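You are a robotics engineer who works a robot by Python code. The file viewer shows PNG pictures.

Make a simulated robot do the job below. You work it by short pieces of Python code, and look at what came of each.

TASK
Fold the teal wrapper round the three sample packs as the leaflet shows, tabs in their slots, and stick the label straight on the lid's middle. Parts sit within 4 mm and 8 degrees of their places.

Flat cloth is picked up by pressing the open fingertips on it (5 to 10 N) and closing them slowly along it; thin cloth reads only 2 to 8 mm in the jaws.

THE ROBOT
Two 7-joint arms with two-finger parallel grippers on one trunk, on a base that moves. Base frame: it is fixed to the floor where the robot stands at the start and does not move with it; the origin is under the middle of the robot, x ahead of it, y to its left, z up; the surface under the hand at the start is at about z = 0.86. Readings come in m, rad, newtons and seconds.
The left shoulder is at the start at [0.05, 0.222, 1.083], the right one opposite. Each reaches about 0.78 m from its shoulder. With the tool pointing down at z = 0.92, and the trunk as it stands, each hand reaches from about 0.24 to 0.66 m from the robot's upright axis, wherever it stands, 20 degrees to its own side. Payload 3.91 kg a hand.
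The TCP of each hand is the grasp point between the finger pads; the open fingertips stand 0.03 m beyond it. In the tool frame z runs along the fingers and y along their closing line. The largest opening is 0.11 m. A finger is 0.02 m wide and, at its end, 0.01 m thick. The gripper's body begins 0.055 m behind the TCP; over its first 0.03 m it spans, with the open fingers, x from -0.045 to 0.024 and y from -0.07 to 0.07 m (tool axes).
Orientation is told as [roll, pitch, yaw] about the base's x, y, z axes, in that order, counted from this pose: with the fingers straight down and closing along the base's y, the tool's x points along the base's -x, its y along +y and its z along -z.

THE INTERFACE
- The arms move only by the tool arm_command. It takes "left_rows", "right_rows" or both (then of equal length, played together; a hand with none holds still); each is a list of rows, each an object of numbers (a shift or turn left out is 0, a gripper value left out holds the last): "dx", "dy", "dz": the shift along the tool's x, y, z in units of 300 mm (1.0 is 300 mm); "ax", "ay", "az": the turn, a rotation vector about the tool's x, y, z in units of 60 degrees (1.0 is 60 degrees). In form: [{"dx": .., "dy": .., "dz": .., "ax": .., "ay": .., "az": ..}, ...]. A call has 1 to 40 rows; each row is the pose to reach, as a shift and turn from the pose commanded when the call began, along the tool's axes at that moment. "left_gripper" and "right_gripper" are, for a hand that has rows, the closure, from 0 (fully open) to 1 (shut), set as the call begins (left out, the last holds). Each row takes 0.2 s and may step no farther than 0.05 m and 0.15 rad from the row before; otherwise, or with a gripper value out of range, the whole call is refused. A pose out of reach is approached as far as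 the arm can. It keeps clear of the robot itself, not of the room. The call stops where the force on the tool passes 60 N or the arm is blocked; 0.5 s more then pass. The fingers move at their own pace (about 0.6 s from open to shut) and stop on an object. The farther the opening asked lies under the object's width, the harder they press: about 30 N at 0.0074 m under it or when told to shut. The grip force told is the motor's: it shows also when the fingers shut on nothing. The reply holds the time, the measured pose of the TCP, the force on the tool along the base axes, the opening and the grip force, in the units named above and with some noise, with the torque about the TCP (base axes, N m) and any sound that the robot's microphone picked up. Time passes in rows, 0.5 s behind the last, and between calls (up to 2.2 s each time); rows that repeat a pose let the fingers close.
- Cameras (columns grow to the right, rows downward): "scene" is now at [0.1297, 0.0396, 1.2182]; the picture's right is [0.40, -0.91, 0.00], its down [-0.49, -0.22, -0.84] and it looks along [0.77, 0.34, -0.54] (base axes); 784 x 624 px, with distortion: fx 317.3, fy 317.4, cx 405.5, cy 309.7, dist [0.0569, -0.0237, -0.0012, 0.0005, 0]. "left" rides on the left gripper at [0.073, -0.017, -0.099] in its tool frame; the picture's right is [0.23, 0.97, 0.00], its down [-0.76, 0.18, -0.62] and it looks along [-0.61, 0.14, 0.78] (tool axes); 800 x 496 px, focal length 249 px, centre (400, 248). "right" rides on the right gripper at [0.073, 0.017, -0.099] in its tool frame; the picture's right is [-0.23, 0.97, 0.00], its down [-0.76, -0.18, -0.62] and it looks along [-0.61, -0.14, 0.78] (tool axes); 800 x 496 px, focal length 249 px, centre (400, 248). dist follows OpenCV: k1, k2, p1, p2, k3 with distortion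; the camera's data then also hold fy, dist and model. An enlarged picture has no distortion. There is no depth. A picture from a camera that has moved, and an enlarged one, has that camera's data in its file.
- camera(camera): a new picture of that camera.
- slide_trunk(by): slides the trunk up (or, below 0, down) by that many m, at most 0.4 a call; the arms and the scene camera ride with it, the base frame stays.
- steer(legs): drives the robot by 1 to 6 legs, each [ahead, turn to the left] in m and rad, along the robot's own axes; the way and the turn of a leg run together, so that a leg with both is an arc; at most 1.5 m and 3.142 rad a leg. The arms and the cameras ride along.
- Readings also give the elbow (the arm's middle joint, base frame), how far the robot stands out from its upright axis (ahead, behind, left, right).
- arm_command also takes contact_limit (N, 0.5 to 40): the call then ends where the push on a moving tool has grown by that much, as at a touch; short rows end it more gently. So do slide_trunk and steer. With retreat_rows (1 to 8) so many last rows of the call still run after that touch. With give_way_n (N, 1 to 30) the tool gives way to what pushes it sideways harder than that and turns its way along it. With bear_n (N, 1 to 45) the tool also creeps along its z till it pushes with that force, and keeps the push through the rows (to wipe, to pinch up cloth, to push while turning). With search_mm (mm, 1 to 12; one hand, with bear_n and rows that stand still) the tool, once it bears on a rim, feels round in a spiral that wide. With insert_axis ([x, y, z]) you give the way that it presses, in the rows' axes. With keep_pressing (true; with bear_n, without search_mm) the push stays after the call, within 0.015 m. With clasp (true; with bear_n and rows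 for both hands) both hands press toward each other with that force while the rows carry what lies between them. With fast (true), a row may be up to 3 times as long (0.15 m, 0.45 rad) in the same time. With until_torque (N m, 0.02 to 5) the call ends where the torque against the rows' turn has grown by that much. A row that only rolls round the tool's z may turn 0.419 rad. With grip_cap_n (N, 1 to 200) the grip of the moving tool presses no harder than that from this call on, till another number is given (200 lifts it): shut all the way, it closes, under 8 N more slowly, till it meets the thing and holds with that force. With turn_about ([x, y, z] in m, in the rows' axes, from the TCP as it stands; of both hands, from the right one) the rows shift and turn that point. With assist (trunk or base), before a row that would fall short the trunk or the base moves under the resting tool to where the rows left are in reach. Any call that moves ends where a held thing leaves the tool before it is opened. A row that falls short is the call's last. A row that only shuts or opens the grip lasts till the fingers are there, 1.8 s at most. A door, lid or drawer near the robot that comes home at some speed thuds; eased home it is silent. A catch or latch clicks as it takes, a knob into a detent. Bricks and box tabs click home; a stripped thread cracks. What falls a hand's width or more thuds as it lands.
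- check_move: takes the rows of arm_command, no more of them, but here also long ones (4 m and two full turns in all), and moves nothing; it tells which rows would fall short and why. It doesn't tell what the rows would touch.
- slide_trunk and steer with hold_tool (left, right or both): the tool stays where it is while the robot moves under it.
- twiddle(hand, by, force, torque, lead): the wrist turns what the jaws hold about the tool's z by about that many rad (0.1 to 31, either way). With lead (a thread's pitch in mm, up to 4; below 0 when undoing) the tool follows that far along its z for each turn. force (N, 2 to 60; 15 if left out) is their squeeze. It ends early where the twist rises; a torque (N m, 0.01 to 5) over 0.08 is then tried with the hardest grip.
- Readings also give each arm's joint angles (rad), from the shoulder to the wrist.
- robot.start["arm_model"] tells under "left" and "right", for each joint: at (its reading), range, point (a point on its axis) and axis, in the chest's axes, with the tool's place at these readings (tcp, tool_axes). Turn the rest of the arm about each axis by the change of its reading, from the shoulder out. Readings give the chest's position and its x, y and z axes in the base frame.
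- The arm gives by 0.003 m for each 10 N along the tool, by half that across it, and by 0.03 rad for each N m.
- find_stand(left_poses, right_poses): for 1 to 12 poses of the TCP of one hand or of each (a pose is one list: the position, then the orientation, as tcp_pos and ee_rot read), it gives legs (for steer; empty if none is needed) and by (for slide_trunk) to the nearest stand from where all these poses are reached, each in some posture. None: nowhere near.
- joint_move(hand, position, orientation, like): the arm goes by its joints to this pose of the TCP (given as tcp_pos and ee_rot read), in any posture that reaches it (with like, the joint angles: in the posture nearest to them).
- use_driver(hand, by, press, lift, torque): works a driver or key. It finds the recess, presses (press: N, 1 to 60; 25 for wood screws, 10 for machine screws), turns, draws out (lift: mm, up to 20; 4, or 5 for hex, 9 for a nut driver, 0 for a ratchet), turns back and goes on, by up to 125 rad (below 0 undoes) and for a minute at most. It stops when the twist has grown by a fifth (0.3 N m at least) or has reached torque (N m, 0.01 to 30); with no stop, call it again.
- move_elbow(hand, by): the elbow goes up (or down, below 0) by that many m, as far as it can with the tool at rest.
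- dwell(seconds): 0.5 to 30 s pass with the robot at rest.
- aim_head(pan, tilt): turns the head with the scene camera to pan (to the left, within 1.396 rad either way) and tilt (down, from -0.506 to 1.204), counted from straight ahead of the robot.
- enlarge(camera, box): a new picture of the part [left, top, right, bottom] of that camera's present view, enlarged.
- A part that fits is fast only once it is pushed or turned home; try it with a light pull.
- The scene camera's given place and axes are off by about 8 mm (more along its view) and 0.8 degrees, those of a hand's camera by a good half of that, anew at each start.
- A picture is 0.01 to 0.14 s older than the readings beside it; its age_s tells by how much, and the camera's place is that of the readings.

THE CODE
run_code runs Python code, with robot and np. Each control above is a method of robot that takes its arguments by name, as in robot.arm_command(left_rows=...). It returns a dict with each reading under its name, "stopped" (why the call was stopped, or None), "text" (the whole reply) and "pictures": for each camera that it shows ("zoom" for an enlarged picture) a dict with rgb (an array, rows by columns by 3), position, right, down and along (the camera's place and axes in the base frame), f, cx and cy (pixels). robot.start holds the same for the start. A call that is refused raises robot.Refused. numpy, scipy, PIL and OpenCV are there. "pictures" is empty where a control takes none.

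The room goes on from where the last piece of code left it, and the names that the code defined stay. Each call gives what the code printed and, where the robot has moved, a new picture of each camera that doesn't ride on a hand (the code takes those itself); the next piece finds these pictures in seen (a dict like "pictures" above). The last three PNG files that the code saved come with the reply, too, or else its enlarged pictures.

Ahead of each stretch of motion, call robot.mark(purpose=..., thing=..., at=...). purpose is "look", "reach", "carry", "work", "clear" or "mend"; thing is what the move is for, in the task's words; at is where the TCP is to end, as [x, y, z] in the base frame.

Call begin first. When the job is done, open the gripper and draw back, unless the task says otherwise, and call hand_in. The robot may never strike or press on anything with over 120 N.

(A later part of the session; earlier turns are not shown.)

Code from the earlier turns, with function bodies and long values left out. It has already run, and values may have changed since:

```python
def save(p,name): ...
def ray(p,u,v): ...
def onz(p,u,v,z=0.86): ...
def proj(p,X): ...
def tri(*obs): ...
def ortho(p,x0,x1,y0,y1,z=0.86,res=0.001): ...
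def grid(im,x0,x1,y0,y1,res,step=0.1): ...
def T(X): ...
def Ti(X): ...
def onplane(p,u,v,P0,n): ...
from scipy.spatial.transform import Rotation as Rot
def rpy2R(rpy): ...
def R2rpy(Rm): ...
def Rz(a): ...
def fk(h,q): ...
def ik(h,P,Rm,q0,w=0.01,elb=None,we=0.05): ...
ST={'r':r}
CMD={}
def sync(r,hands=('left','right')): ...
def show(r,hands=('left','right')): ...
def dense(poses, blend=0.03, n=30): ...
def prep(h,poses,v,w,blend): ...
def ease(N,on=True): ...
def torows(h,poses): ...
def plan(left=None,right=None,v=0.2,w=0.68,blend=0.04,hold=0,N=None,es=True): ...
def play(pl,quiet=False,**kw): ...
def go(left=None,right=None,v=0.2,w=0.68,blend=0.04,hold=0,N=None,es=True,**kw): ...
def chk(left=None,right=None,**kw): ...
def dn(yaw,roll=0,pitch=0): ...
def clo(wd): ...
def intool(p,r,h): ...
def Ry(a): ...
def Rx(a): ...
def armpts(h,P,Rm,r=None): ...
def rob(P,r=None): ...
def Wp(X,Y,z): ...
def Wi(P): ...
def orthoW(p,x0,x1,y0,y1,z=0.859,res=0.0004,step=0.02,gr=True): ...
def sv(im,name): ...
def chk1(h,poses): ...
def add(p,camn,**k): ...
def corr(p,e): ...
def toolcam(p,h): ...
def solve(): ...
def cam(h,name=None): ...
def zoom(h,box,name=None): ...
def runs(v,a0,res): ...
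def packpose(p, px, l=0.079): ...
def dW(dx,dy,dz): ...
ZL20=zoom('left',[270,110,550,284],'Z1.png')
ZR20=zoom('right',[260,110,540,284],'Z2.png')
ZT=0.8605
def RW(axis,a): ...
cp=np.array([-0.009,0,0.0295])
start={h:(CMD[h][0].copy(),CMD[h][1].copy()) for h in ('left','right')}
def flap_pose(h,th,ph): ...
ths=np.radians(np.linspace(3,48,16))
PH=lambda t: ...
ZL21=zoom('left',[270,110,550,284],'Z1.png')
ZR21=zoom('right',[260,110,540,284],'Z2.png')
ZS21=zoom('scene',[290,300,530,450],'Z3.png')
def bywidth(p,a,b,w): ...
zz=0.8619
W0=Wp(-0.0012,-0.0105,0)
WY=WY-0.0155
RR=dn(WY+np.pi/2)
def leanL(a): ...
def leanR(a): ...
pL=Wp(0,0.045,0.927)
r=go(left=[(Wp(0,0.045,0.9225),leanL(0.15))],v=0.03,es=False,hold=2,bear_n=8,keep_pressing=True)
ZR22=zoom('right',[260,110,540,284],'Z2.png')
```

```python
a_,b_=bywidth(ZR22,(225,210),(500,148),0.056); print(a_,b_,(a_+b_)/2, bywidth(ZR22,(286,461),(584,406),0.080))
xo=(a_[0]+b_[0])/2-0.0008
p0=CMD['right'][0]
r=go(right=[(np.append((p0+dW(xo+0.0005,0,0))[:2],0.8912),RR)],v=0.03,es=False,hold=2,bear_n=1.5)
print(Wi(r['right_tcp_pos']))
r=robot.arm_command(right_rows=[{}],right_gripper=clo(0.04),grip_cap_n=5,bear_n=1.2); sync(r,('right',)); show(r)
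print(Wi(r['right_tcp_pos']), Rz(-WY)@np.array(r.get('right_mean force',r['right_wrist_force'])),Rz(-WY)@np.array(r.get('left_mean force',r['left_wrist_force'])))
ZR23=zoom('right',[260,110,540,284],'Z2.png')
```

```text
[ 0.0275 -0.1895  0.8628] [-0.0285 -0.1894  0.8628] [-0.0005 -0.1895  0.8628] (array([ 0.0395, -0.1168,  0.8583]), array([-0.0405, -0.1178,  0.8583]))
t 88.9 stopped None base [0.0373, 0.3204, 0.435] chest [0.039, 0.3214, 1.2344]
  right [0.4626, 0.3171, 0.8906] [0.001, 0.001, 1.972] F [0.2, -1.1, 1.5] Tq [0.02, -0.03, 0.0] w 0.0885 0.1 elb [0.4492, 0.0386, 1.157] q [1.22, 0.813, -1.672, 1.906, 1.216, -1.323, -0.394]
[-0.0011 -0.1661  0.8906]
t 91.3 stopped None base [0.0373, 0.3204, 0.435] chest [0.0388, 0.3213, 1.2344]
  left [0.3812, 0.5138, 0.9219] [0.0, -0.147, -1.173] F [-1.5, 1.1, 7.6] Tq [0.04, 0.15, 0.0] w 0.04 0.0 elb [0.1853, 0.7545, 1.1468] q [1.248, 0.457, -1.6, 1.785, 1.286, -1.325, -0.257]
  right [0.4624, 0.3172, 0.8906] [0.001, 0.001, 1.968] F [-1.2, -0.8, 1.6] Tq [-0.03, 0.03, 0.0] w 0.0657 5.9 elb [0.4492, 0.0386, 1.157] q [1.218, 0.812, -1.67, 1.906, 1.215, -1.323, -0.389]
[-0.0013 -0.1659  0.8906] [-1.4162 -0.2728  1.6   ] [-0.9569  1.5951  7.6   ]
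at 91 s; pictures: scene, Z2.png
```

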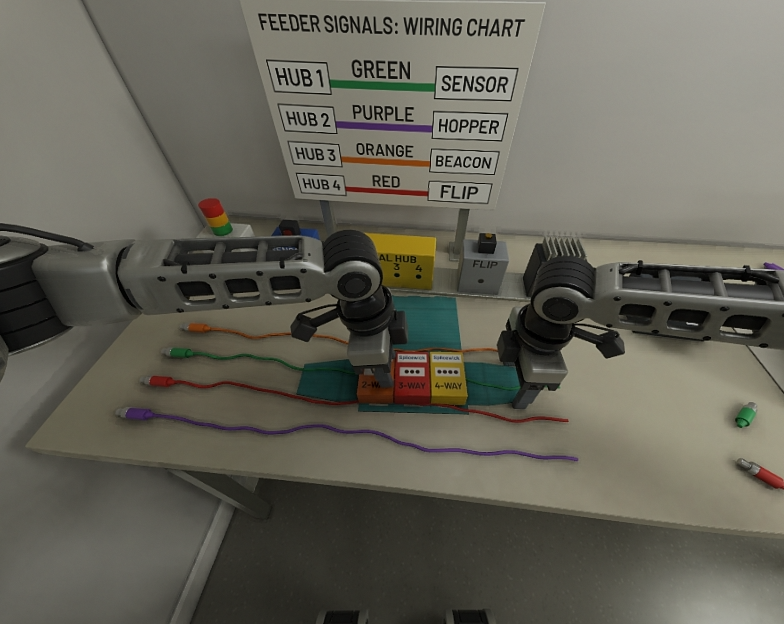

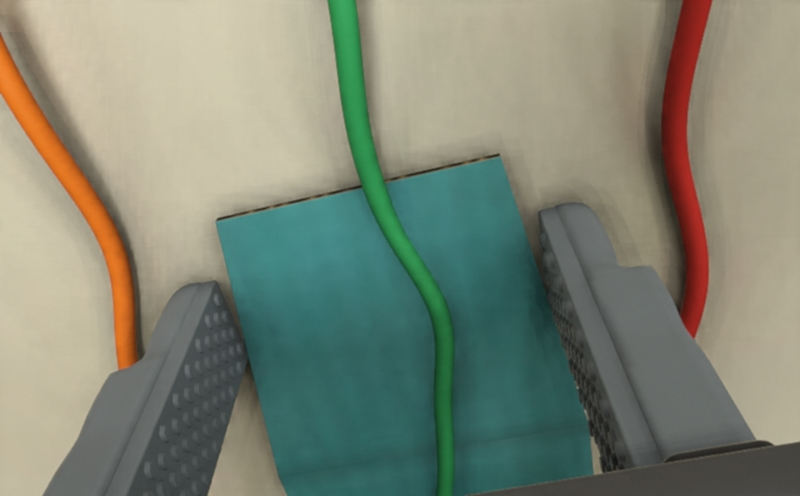

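```python
def flap_arc(h,thmax,lean=0.15,shrink=0.0006,th0=0.02):
    s=1 if h=='left' else -1
    p0,R0_=CMD[h]; cpt=np.array([-0.009,0,0.0285]); c0=Wi(p0+R0_@cpt); zh=ZT+0.0008
    rho=np.hypot(abs(c0[1])-0.0873,c0[2]-zh); t0=np.arctan2(c0[2]-zh,abs(c0[1])-0.0873)
    out=[]
    for th in np.linspace(t0+0.03,thmax,30):
        rr=rho-shrink*min(1,th/0.5)
        c=Wp(c0[0],s*(0.0873+rr*np.cos(th)),zh+rr*np.sin(th))
        ph=lean*np.clip((th-0.08)/0.5,0,1)
        Rm=RW('x',-s*ph)@R0_; out.append((c-Rm@cpt,Rm))
    return out
arc=flap_arc('right',np.radians(88))
robot.mark(purpose='work',thing='right side wall of the wrapper',at=[float(x) for x in arc[-1][0]])
r=go(right=arc,v=0.06,blend=0); show(r,('left',))
print(Wi(r['right_tcp_pos']))
ZR24=zoom('right',[240,90,560,288],'Z2.png')
ZS24=zoom('scene',[350,300,540,451],'Z3.png')
```

```text
t 93.8 stopped stopped in row 11 (right hand): the held thing left the tool; the commanded pose is now the measured one base [0.0373, 0.3203, 0.435] chest [0.039, 0.3213, 1.2343]
  right [0.4431, 0.3621, 0.9543] [0.002, -0.146, 1.965] F [0.1, -0.4, 0.8] Tq [-0.04, 0.03, -0.01] w 0.0563 0.3 elb [0.4552, 0.05, 1.1731] q [1.283, 0.789, -1.55, 1.986, 1.361, -1.347, -0.342]
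t 93.8 stopped stopped in row 11 (right hand): the held thing left the tool; the commanded pose is now the measured one base [0.0373, 0.3203, 0.435] chest [0.039, 0.3213, 1.2343]
  left [0.3814, 0.5136, 0.9219] [0.0, -0.149, -1.173] F [-0.7, 0.5, 7.9] Tq [0.01, 0.14, 0.03] w 0.0395 0.0 elb [0.1853, 0.7545, 1.1468] q [1.246, 0.457, -1.6, 1.787, 1.286, -1.325, -0.257]
[-0.0017 -0.1171  0.9543]
at 94 s; pictures: scene, Z2.png, Z3.png
```

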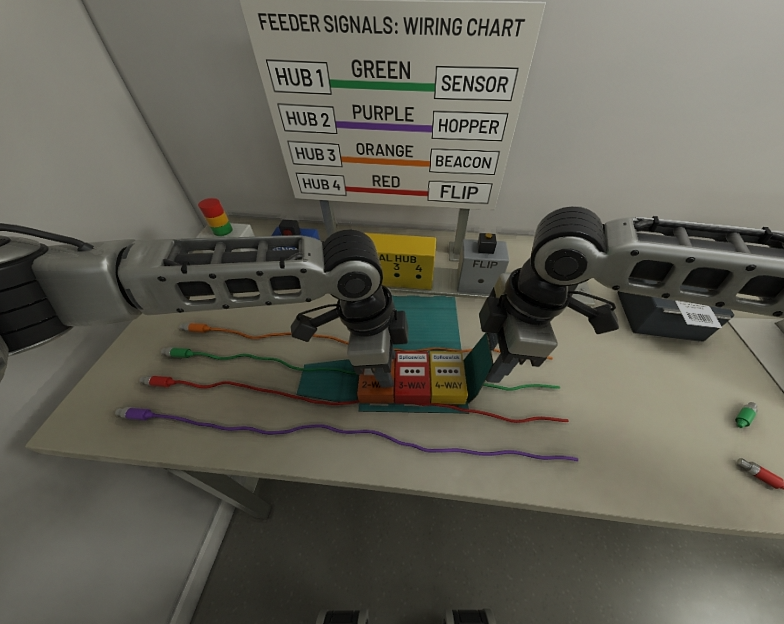

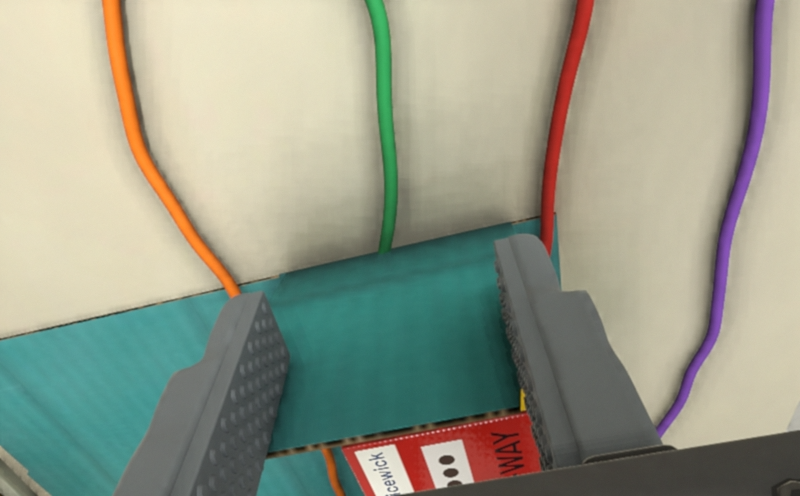

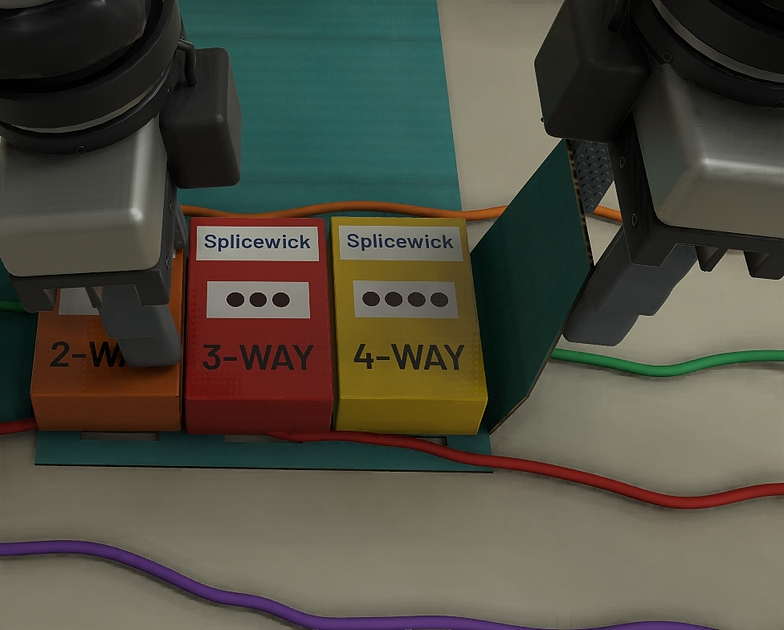

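```python
def onX(p,u,v,X): return Wi(onplane(p,u,v,Wp(X,0,0),Rz(WY)@np.array([1,0,0])))
def onY(p,u,v,Y): return Wi(onplane(p,u,v,Wp(0,Y,0),Rz(WY)@np.array([0,1,0])))
D=onX(ZS24,491,433,-0.0405);E=onX(ZS24,528,396,-0.0405);Tf=onX(ZS24,594,265,-0.0285);Tb=onX(ZS24,571,139,0.0275)
print(D,E,Tf,Tb)
ang=lambda a,b: np.degrees(np.arctan2(b[2]-a[2],abs(b[1])-abs(a[1])))
print(ang(D,E),np.linalg.norm((E-D)[1:]),ang(E,Tf),np.linalg.norm((Tf-E)[1:]))
p,Rm=CMD['right']
print('pad inner corner',Wi(p+Rm@np.array([-0.01,0,0.03])))
for n,(u,v) in dict(lipL=(35,463),lipR=(493,471)).items(): print(n,Wi(onz(ZS24,u,v,zz)))
for n,(u,v) in dict(oFL=(30,399),oFR=(180,400),rFL=(184,401),rFR=(332,401),yFL=(338,399),yFR=(487,400),yBR=(466,218)).items(): print(n,Wi(onz(ZS24,u,v,zz+0.03)))
```

```text
[-0.0405 -0.0872  0.8672] [-0.0405 -0.0959  0.8983] [-0.0285 -0.107   0.9687] [ 0.0275 -0.1088  0.9636]
74.36174233823412 0.032341846841532296 81.03029088477037 0.07123274252632929
pad inner corner [-0.0017 -0.1028  0.9261]
lipL [-0.054   0.0863  0.8619]
lipR [-0.0533 -0.0874  0.8619]
oFL [-0.0426  0.0862  0.8919]
oFR [-0.0418  0.031   0.8919]
rFL [-0.0421  0.0295  0.8919]
rFR [-0.0409 -0.025   0.8919]
yFL [-0.0401 -0.0272  0.8919]
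yFR [-0.0392 -0.0821  0.8919]
yBR [ 0.0408 -0.0822  0.8919]
at 94 s; pictures: none, as the robot has not moved
```

```python
CORN=np.array([-0.0098,0,0.03])
def tip(h,Y,z,lean,X=-0.0005):
    Rm=leanL(lean) if h=='left' else leanR(lean); s=1 if h=='left' else -1
    return (Wp(X,s*Y,z)-Rm@CORN,Rm)
robot.mark(purpose='work',thing='right side wall of the wrapper',at=[float(x) for x in tip('right',0.085,0.887,0.25)[0]])
r=go(right=[tip('right',0.0965,0.889,0.25),tip('right',0.085,0.887,0.25)],v=0.04,blend=0.008,hold=3,right_gripper=clo(0.045))
print(Wi(np.array(r['right_tcp_pos'])+rpy2R(r['right_ee_rot'])@CORN),Rz(-WY)@np.array(r['right_mean force']))
ZS25=zoom('scene',[380,310,510,413],'Z3.png')
```

```text
t 96.8 stopped None base [0.0373, 0.3204, 0.435] chest [0.0393, 0.3213, 1.2343]
  right [0.4403, 0.3773, 0.9124] [-0.001, -0.246, 1.969] F [0.1, -1.3, 0.2] Tq [-0.05, -0.03, 0.08] w 0.0447 0.0 elb [0.4471, 0.0507, 1.1477] q [1.171, 0.777, -1.559, 1.923, 1.302, -1.189, -0.394]
[ 0.0016 -0.0852  0.8857] [ 0.0523 -1.6055  0.25  ]
at 97 s; pictures: scene, Z3.png
```

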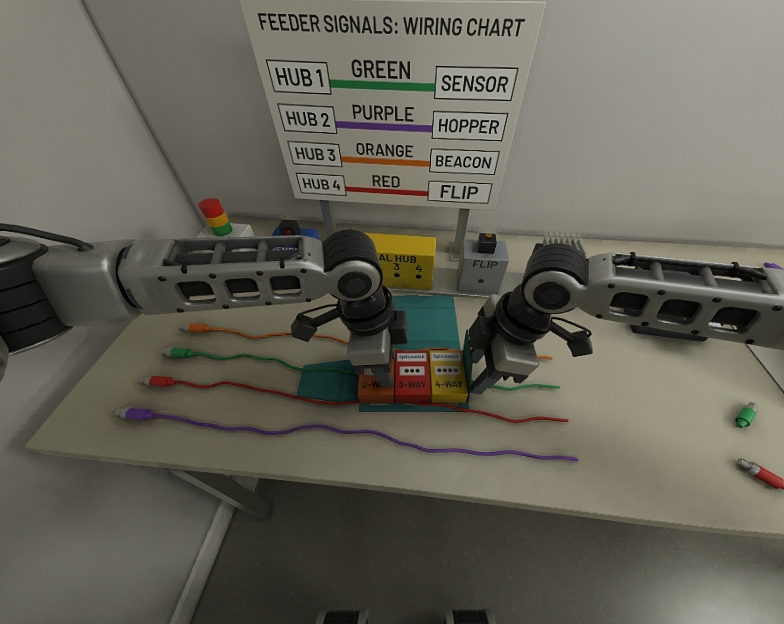

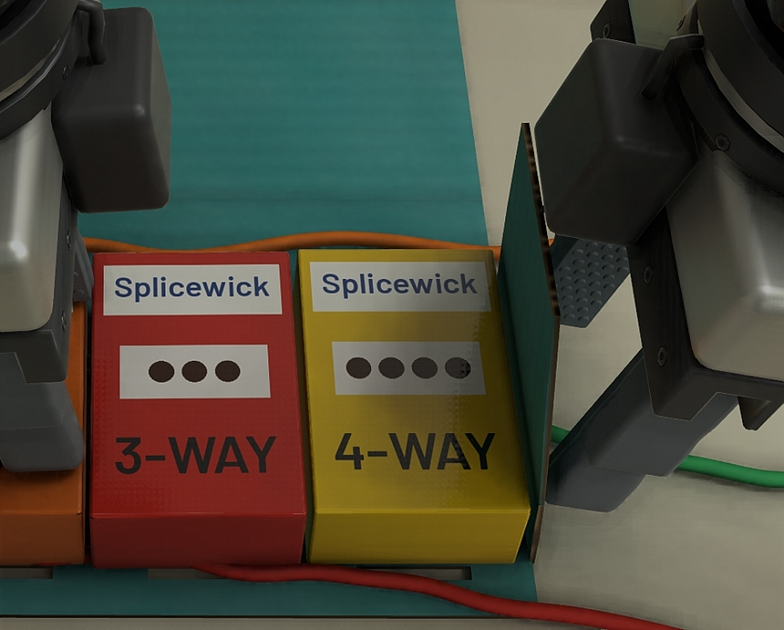

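```python
robot.mark(purpose='clear',thing='right side wall of the wrapper',at=[float(x) for x in tip('right',0.15,0.975,0.15)[0]])
r=go(right=[tip('right',0.135,0.895,0.25),tip('right',0.165,0.94,0.2),tip('right',0.15,0.975,0.15)],v=0.12,blend=0.02)
ZS26=zoom('scene',[380,310,520,421],'Z3.png')
```

```text
t 98.9 stopped None base [0.0373, 0.3204, 0.435] chest [0.0392, 0.3196, 1.2332]
  right [0.4641, 0.318, 1.0014] [0.002, -0.154, 1.968] F [0.1, -0.4, -0.4] Tq [-0.02, -0.03, -0.03] w 0.0447 0.0 elb [0.4392, 0.0045, 1.1964] q [1.375, 0.955, -1.492, 2.047, 1.503, -1.414, -0.457]
at 99 s; pictures: scene, Z3.png
```

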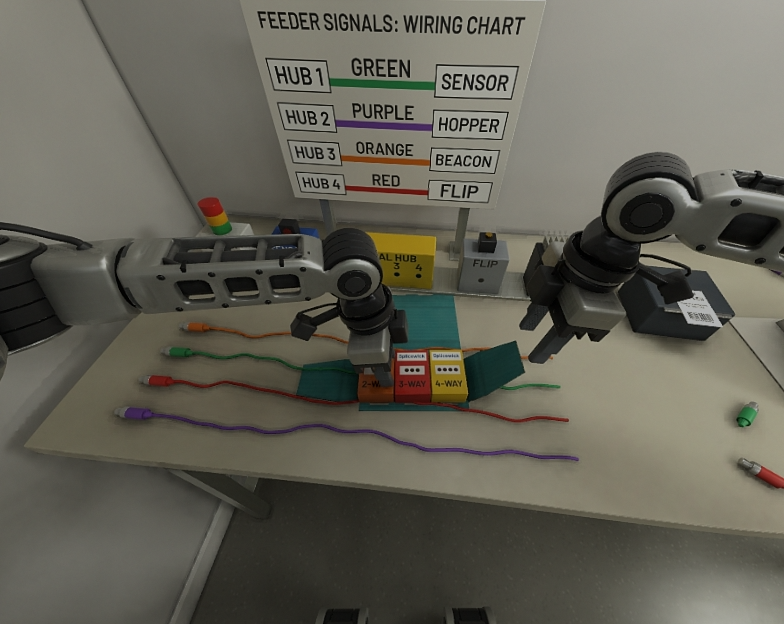

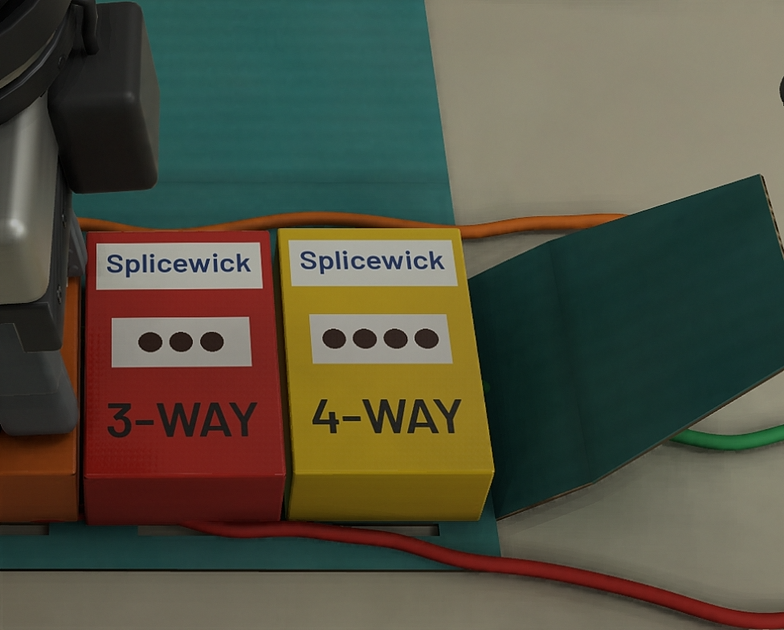

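```python
D=onX(ZS26,498,518,-0.0395);E=onX(ZS26,592,485,-0.0395);Tb=onX(ZS26,763,175,0.0285);Eb=onX(ZS26,549,242,0.0405)
print(D,E,Eb,Tb,ang(D,E),ang(Eb,Tb),np.linalg.norm((E-D)[1:]),np.linalg.norm((Tb-Eb)[1:]))
ZS26b=zoom('scene',[420,310,560,421],'Z1.png')
r=robot.dwell(seconds=4); ST['r']=r
ZS27=zoom('scene',[420,310,560,421],'Z2.png')
R27=cam('right','R27.png')
```

```text
[-0.0395 -0.0868  0.8705] [-0.0395 -0.109   0.8917] [ 0.0405 -0.1081  0.8894] [ 0.0285 -0.1561  0.942 ] 43.73592054662825 47.61781116940873 0.03072711000566657 0.0712111216349221
at 103 s; pictures: scene, Z1.png, Z2.png, R27.png
```

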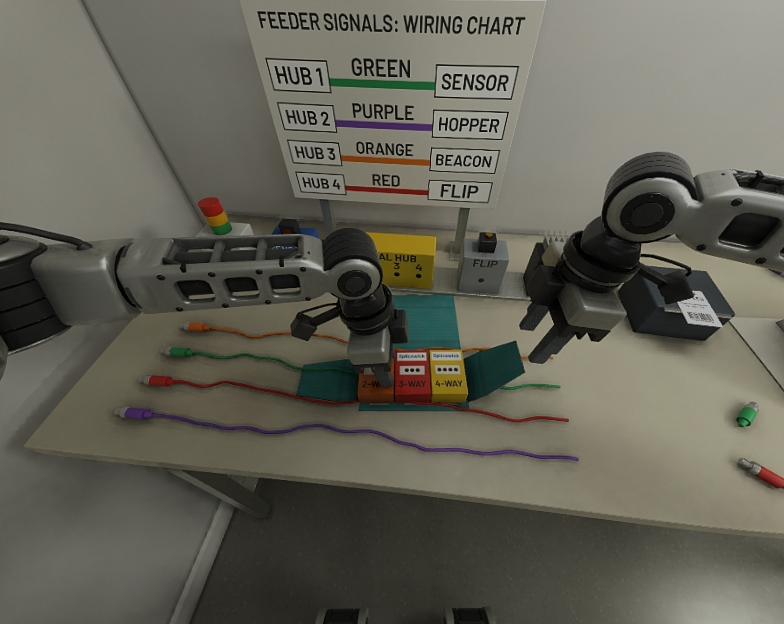

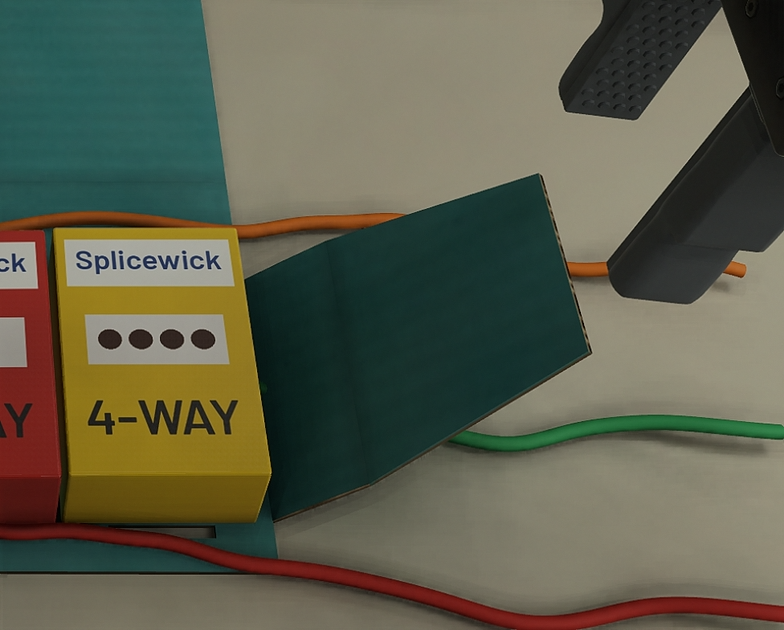

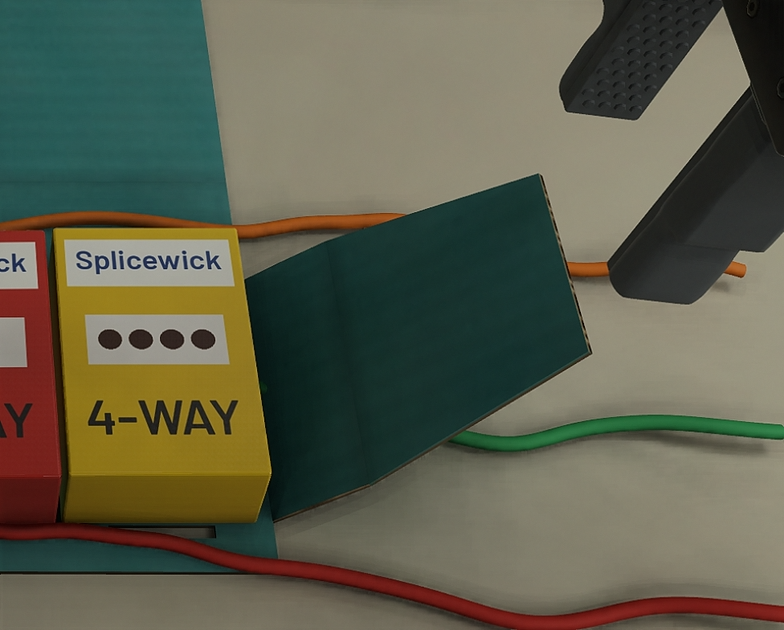

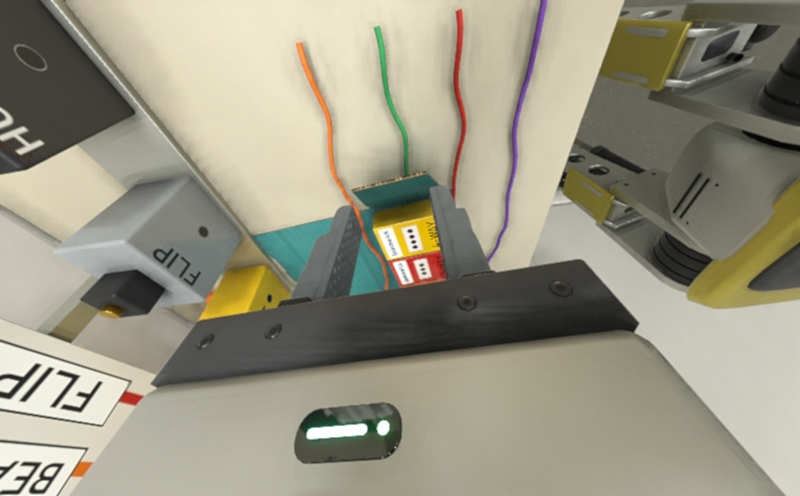

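```python
ZS28=zoom('scene',[350,325,480,428],'Z1.png')
ZS28b=zoom('scene',[285,280,485,440],'Z2.png')
ZL28=zoom('left',[230,0,630,248],'Z3.png')
```

```text
at 103 s; pictures: Z1.png, Z2.png, Z3.png
```

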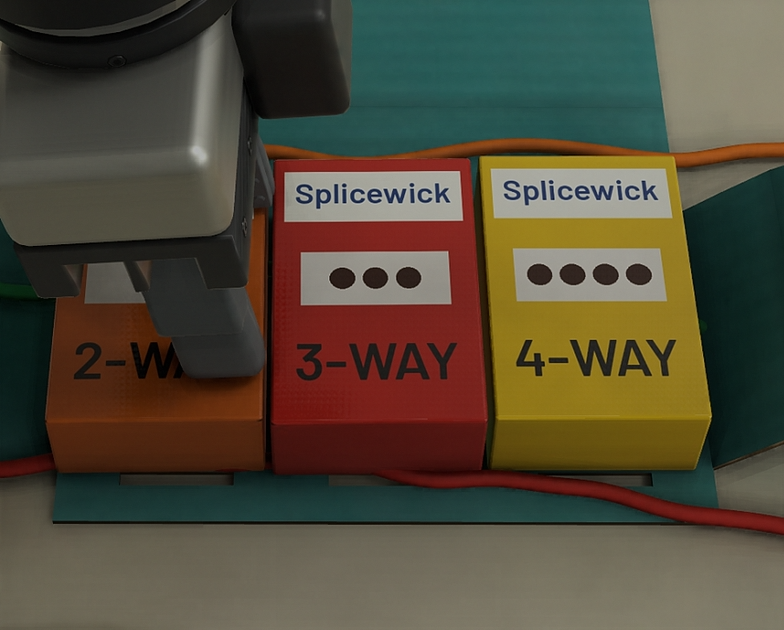

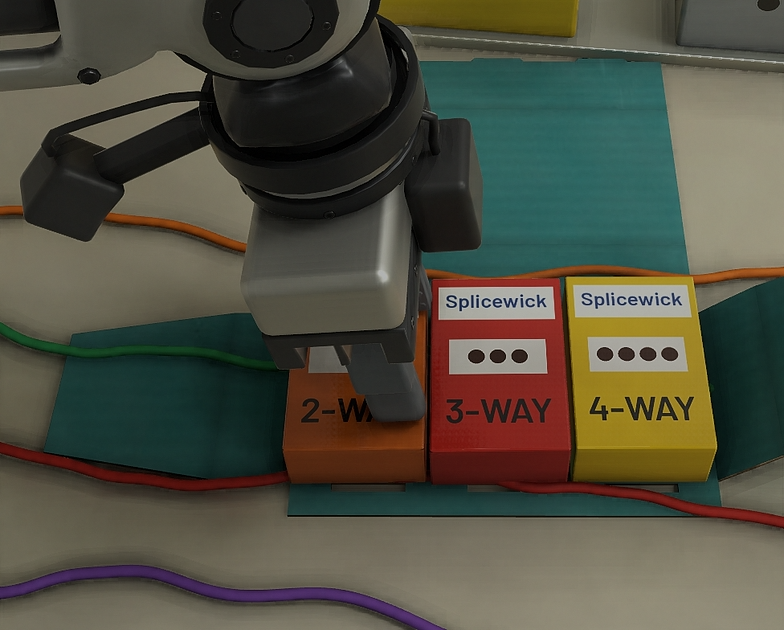

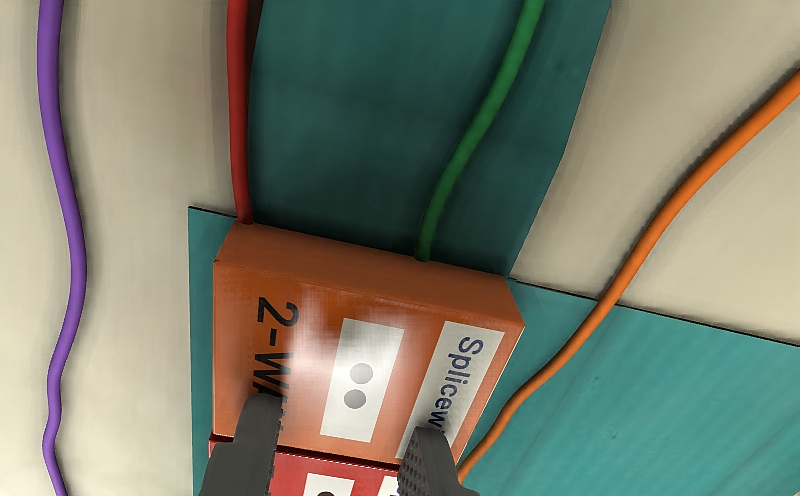

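```python
def setW(lipL,lipR,extra=None):
    global W0,WY
    d=lipL-lipR; WY=np.arctan2(d[1],d[0])-np.pi/2
    m=(lipL+lipR)/2; W0=np.array([m[0],m[1],0])+Rz(WY)@np.array([0.0548,0,0])
    print('W0',W0,'WY',WY,'lip length',np.linalg.norm(d))
setW(onz(ZS28,52,520,zz),onz(ZS28,721,521,zz))
for n,(u,v) in dict(oFL=(46,421),oFR=(264,420),rFL=(271,422),rFR=(487,420),rBL=(275,158),rBR=(470,158),yFL=(495,418),yFR=(711,417),yBL=(480,156),yBR=(675,156)).items(): print(n,Wi(onz(ZS28,u,v,zz+0.03)))
for n,(u,v) in dict(backR=(661,64),fLb=(71,334),wLb=(247,313)).items(): print(n,Wi(onz(ZS28b,u,v,zz)))
for n,(u,v) in dict(lipL=(189,207),baseBL=(511,279),oFL=(235,221),oBL=(505,276),far=(798,345)).items(): print(n,Wi(onz(ZL28,u,v,zz)))
```

```text
W0 [0.4017 0.4716 0.    ] WY 0.4185722202117441 lip length 0.17433349375674034
oFL [-0.0419  0.0867  0.8919]
oFR [-0.0415  0.0316  0.8919]
rFL [-0.0421  0.0298  0.8919]
rFR [-0.0414 -0.025   0.8919]
rBL [0.0379 0.0304 0.8919]
rBR [ 0.0381 -0.0243  0.8919]
yFL [-0.0409 -0.027   0.8919]
yFR [-0.0405 -0.0819  0.8919]
yBL [ 0.0387 -0.0272  0.8919]
yBR [ 0.0389 -0.082   0.8919]
backR [ 0.1945 -0.0871  0.8619]
fLb [0.0281 0.1908 0.8619]
wLb [0.0392 0.1142 0.8619]
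lipL [-0.0549  0.0869  0.8619]
baseBL [0.0402 0.0879 0.8619]
oFL [-0.0421  0.086   0.8619]
oBL [0.0381 0.0883 0.8619]
far [0.1396 0.0884 0.8619]
at 103 s; pictures: none, as the robot has not moved
```

```python
RL=leanL(0); RR=leanR(0)
robot.mark(purpose='mend',thing='yellow sample pack, then hold it down',at=[float(x) for x in Wp(-0.001,-0.0545,0.897)])
pathL=[(Wp(0,0.05,0.945),leanL(0.15)),(Wp(0.0005,0.166,0.94),RL),(Wp(0.0005,0.166,0.897),RL)]
pathR=[(Wp(-0.001,-0.0545,1.0),RR),(Wp(-0.001,-0.0545,0.93),RR),(Wp(-0.001,-0.0545,0.898),RR)]
pl=plan(left=pathL,right=pathR,v=0.12,blend=0.03)
print([round(float(Wi(a[0])[1]-Wi(b[0])[1]),3) for a,b in zip(pl['left'],pl['right'])])
r=play(pl,left_gripper=clo(0.088),right_gripper=clo(0.098),grip_cap_n=200)
print(Wi(r['left_tcp_pos']),Wi(r['right_tcp_pos']))
ZL29=zoom('left',[270,110,550,284],'Z1.png'); ZR29=zoom('right',[250,90,560,282],'Z2.png')
```

```text
[0.202, 0.192, 0.188, 0.184, 0.181, 0.191, 0.21, 0.22, 0.221, 0.221]
t 105.2 stopped None base [0.0373, 0.3204, 0.435] chest [0.0397, 0.3212, 1.2367]
  left [0.3341, 0.6241, 0.8941] [0.002, -0.006, -1.152] F [-0.2, -1.0, 0.6] Tq [-0.01, 0.02, 0.03] w 0.0882 0.1 elb [0.1167, 0.8019, 1.1567] q [1.241, 0.726, -1.676, 1.861, 1.234, -1.333, -0.391]
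  right [0.4241, 0.4199, 0.8977] [0.005, -0.004, 1.988] F [-0.1, -0.1, 0.2] Tq [-0.02, 0.02, -0.03] w 0.0984 0.1 elb [0.4602, 0.1405, 1.1445] q [1.241, 0.469, -1.669, 1.761, 1.234, -1.388, -0.225]
[0.0002 0.1668 0.8941] [-0.0006 -0.0563  0.8977]
at 105 s; pictures: scene, Z1.png, Z2.png
```

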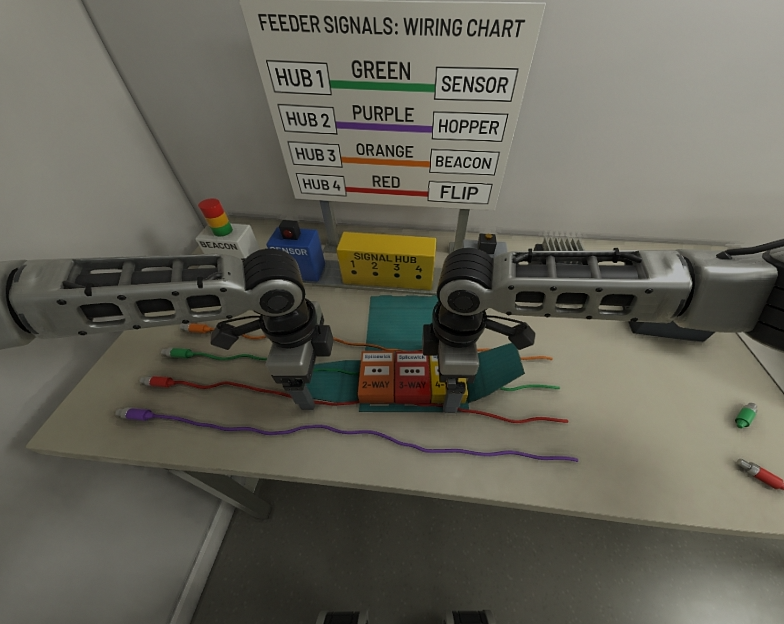

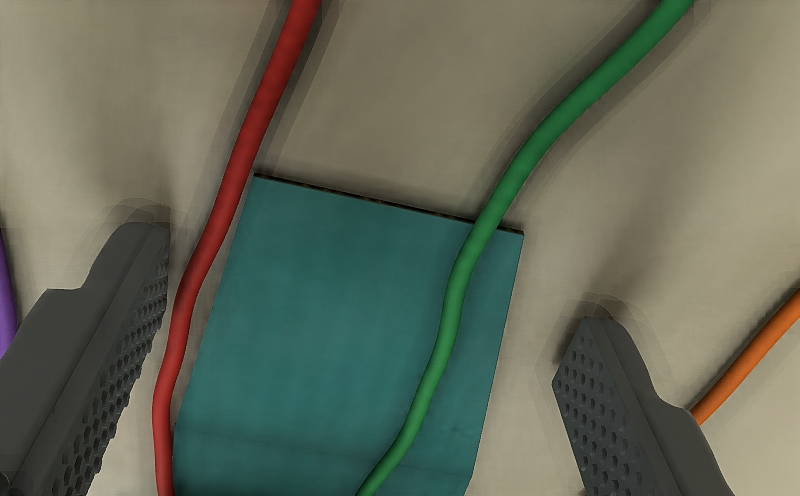

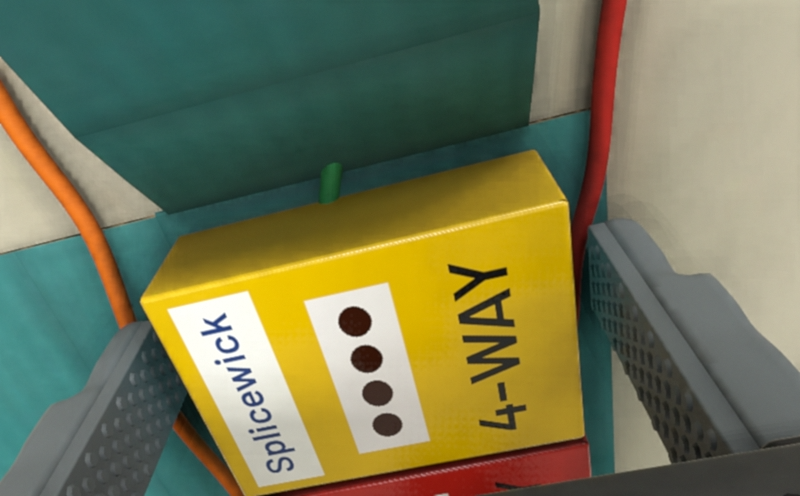

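```python
sync(r)
r=go(right=[CMD['right']],N=1,right_gripper=1.0,grip_cap_n=14)
p0,Rc=CMD['right']
r=go(right=[(p0+dW(0,-0.0004,0.0013),Rc),(p0+dW(0.0003,-0.0023,0.0013),Rc),(p0+dW(0.0003,-0.0023,0.0),Rc)],v=0.012,blend=0.0005,es=False)
r=go(right=[CMD['right']],N=3,bear_n=8,keep_pressing=True)
print(Wi(r['right_tcp_pos']))
ZL29=zoom('left',[270,110,550,284],'Z1.png'); ZR29=zoom('right',[250,90,560,282],'Z2.png')
a_,b_=bywidth(ZL29,(254,176),(523,235),0.056); print(a_,b_,(a_+b_)/2)
```

```text
t 106.7 stopped None base [0.0373, 0.3204, 0.435] chest [0.0397, 0.3211, 1.2367]
  right [0.4241, 0.4199, 0.8981] [0.005, -0.004, 1.988] F [-0.2, -1.3, 0.1] Tq [0.03, -0.03, -0.01] w 0.0789 14.1 elb [0.4611, 0.1381, 1.145] q [1.241, 0.469, -1.667, 1.761, 1.234, -1.389, -0.223]
t 107.4 stopped None base [0.0373, 0.3204, 0.435] chest [0.0395, 0.3211, 1.2367]
  right [0.426, 0.4206, 0.8968] [0.003, -0.004, 1.99] F [-0.7, 0.5, 1.3] Tq [-0.03, -0.01, -0.07] w 0.0788 13.5 elb [0.4598, 0.139, 1.1445] q [1.241, 0.475, -1.667, 1.763, 1.234, -1.388, -0.23]
t 108.2 stopped None base [0.0373, 0.3203, 0.435] chest [0.0385, 0.3219, 1.2366]
  right [0.4261, 0.4206, 0.8968] [0.005, -0.004, 1.99] F [-1.1, -2.1, 8.2] Tq [-0.08, 0.05, -0.01] w 0.0788 13.9 elb [0.4598, 0.139, 1.1445] q [1.239, 0.475, -1.667, 1.759, 1.236, -1.388, -0.232]
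[ 0.0015 -0.0565  0.8968]
[-0.0295  0.1875  0.862 ] [0.0265 0.1876 0.862 ] [-0.0015  0.1876  0.862 ]
at 108 s; pictures: scene, Z1.png, Z2.png
```

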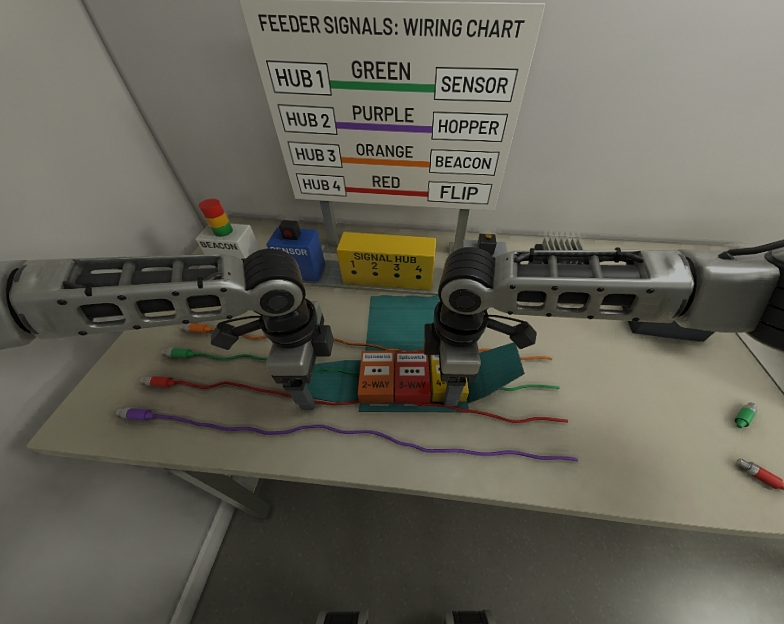

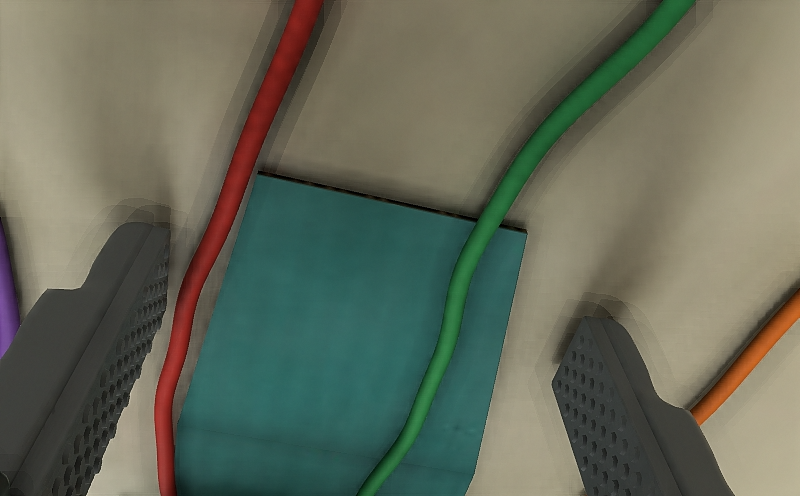

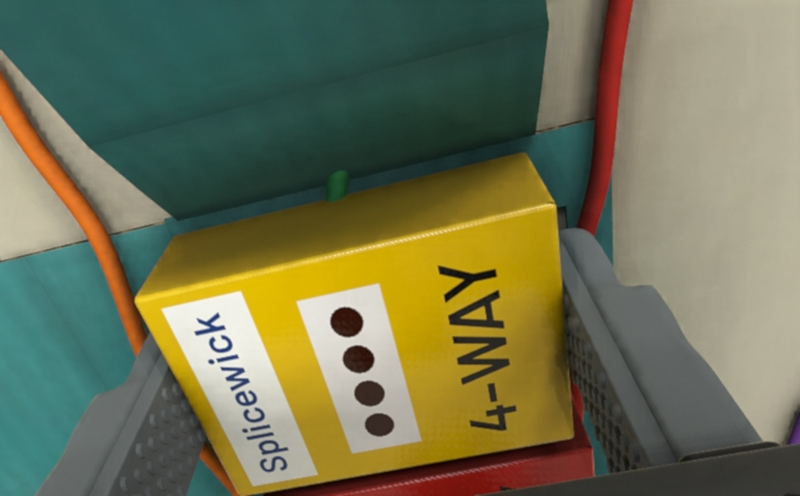

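```python
for n,(u,v) in dict(yB=(176,236),yF=(527,153),Db=(177,220),Df=(535,134),baseBR=(169,218)).items(): print(n,Wi(onz(ZR29,u,v,zz)))
a_,b_=bywidth(ZL29,(258,173),(527,233),0.056); print(a_,b_,(a_+b_)/2,Wi(ST['r']['left_tcp_pos']))
xo=(a_[0]+b_[0])/2
sync(ST['r'],('left',))
robot.mark(purpose='reach',thing='left side flap',at=[float(x) for x in Wp(xo,0.166,0.8903)])
r=go(left=[(Wp(xo,0.166,0.891),RL)],v=0.03,es=False,hold=2,bear_n=1.5)
print(Wi(r['left_tcp_pos']))
r=robot.arm_command(left_rows=[{}],left_gripper=clo(0.04),grip_cap_n=5,bear_n=1.2); sync(r,('left',)); show(r)
print(Wi(r['left_tcp_pos']), Rz(-WY)@np.array(r.get('left_mean force',r['left_wrist_force'])))
ZL30=zoom('left',[270,110,550,284],'Z1.png')
```

```text
yB [ 0.0383 -0.0822  0.8619]
yF [-0.0406 -0.0821  0.8619]
Db [ 0.0365 -0.0856  0.8619]
Df [-0.0426 -0.0855  0.8619]
baseBR [ 0.0381 -0.0864  0.8619]
[-0.0288  0.1882  0.8619] [0.0272 0.1882 0.8619] [-0.0008  0.1882  0.8619] [-0.0002  0.1666  0.8944]
t 109.0 stopped None base [0.0373, 0.3204, 0.435] chest [0.0385, 0.3219, 1.2365]
  left [0.3341, 0.6216, 0.8895] [0.002, 0.005, -1.152] F [1.2, -0.9, 1.5] Tq [-0.06, 0.01, 0.05] w 0.0881 0.0 elb [0.1228, 0.7996, 1.1547] q [1.234, 0.714, -1.682, 1.855, 1.222, -1.333, -0.382]
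[-0.0008  0.1646  0.8895]
t 111.4 stopped None base [0.0373, 0.3204, 0.435] chest [0.0385, 0.322, 1.2365]
  left [0.3334, 0.6234, 0.8911] [0.0, 0.002, -1.155] F [-0.8, 1.5, 1.1] Tq [0.01, 0.05, 0.0] w 0.0663 5.9 elb [0.1208, 0.8007, 1.1557] q [1.232, 0.719, -1.681, 1.855, 1.223, -1.332, -0.389]
  right [0.4261, 0.4207, 0.8968] [0.005, -0.004, 1.988] F [0.5, -1.7, 8.8] Tq [-0.05, 0.07, -0.02] w 0.0788 13.4 elb [0.4598, 0.139, 1.1445] q [1.239, 0.475, -1.665, 1.759, 1.236, -1.388, -0.232]
[-0.0007  0.1665  0.8911] [-0.1213  1.6957  1.1   ]
at 111 s; pictures: scene, Z1.png
```

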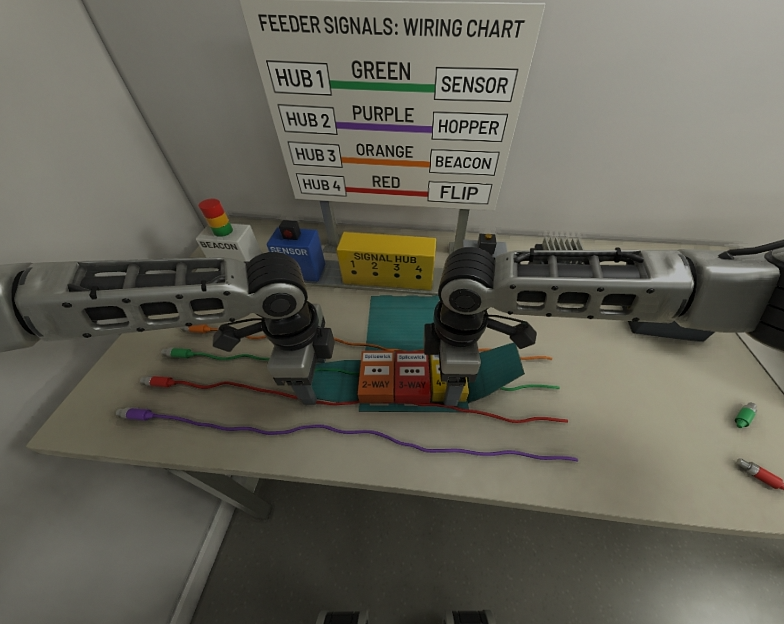

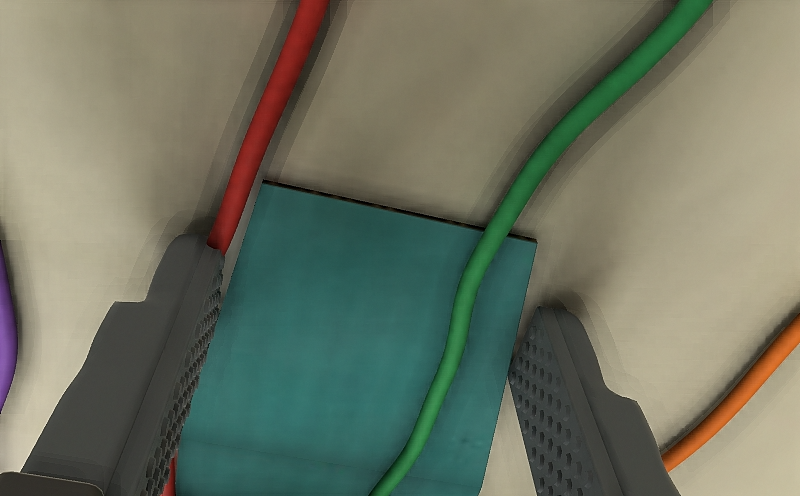

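```python
arc=flap_arc('left',np.radians(86))
robot.mark(purpose='work',thing='left side wall of the wrapper',at=[float(x) for x in arc[-1][0]])
r=go(left=arc,v=0.06,blend=0); show(r,('right',))
print(Wi(r['left_tcp_pos']))
ZL31=zoom('left',[240,90,560,288],'Z2.png')
ZS31=zoom('scene',[290,300,480,451],'Z3.png')
```

```text
t 113.7 stopped None base [0.0373, 0.3204, 0.435] chest [0.0385, 0.322, 1.2365]
  left [0.3585, 0.5655, 0.9577] [0.001, -0.146, -1.152] F [0.3, 0.4, 3.0] Tq [0.0, 0.03, 0.0] w 0.0664 6.5 elb [0.1427, 0.7947, 1.169] q [1.299, 0.651, -1.555, 1.916, 1.36, -1.363, -0.312]
t 113.7 stopped None base [0.0373, 0.3204, 0.435] chest [0.0385, 0.322, 1.2365]
  right [0.4261, 0.4207, 0.8967] [0.005, -0.004, 1.988] F [-0.6, -1.2, 8.4] Tq [-0.08, 0.08, -0.04] w 0.0788 13.8 elb [0.4598, 0.139, 1.1445] q [1.239, 0.475, -1.665, 1.759, 1.236, -1.388, -0.23]
[-0.0013  0.1034  0.9577]
at 114 s; pictures: scene, Z2.png, Z3.png
```

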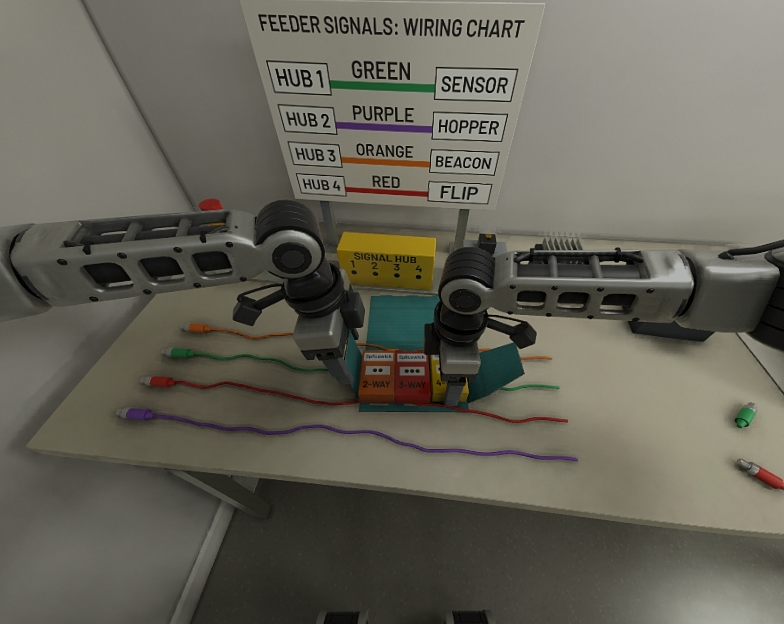

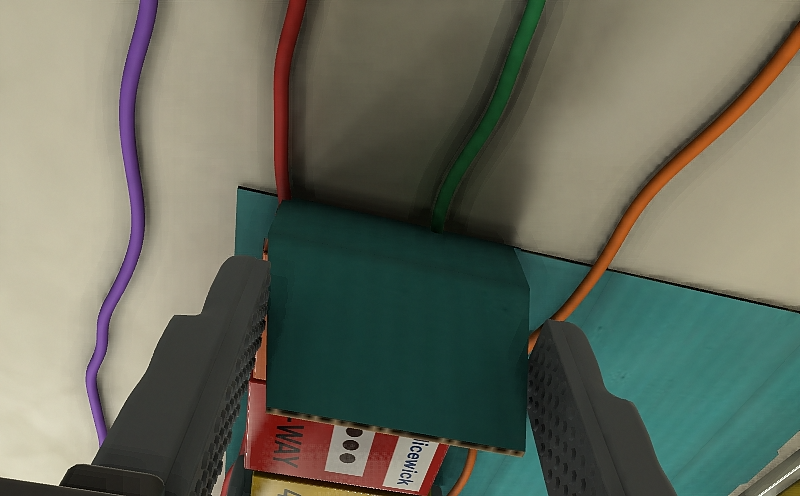

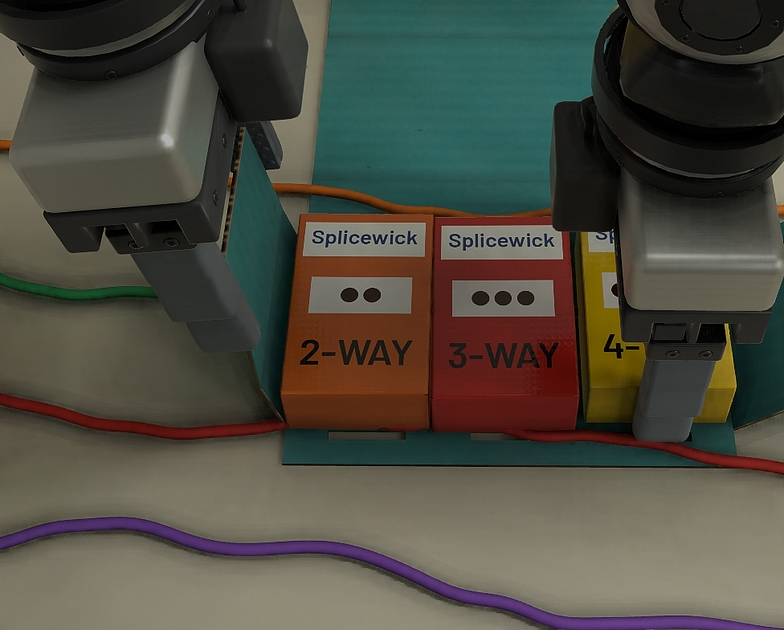

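```python
robot.mark(purpose='clear',thing='yellow sample pack',at=[float(x) for x in Wp(0,-0.056,0.98)])
r=go(right=[(CMD['right'][0]+[0,0,0.0015],CMD['right'][1])],N=1,right_gripper=clo(0.096),grip_cap_n=200,quiet=True)
robot.mark(purpose='work',thing='right side wall of the wrapper',at=[float(x) for x in tip('right',0.089,0.931,0.25)[0]])
r=go(right=[tip('right',0.047,0.96,0.0),tip('right',0.185,0.965,0.3),tip('right',0.18,0.908,0.35)],v=0.16,blend=0.03)
r=go(right=[tip('right',0.135,0.912,0.35),tip('right',0.108,0.926,0.3),tip('right',0.089,0.931,0.25)],v=0.07,blend=0.015,right_gripper=clo(0.025)); show(r,('left',))
ZS32=zoom('scene',[310,300,520,450],'Z3.png')
```

```text
t 117.1 stopped None base [0.0373, 0.3204, 0.435] chest [0.0399, 0.3202, 1.2337]
  right [0.4826, 0.2872, 0.93] [-0.006, -0.349, 1.994] F [-0.7, 0.5, 0.7] Tq [0.0, 0.02, 0.01] w 0.0958 0.1 elb [0.4126, -0.035, 1.1767] q [1.173, 1.101, -1.518, 1.939, 1.536, -1.094, -0.787]
t 119.3 stopped None base [0.0373, 0.3204, 0.435] chest [0.0387, 0.3206, 1.2342]
  right [0.4444, 0.374, 0.9595] [-0.008, -0.248, 1.994] F [0.1, -2.1, 9.6] Tq [-0.06, 0.17, 0.0] w 0.0249 0.0 elb [0.449, 0.0445, 1.1694] q [1.262, 0.806, -1.513, 1.977, 1.4, -1.271, -0.407]
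t 119.3 stopped None base [0.0373, 0.3204, 0.435] chest [0.0387, 0.3206, 1.2342]
  left [0.3587, 0.5642, 0.9579] [-0.001, -0.146, -1.152] F [-1.0, 1.5, 4.4] Tq [-0.02, 0.03, 0.03] w 0.0669 5.7 elb [0.1429, 0.7921, 1.1716] q [1.318, 0.648, -1.573, 1.916, 1.374, -1.356, -0.309]
at 119 s; pictures: scene, Z3.png
```

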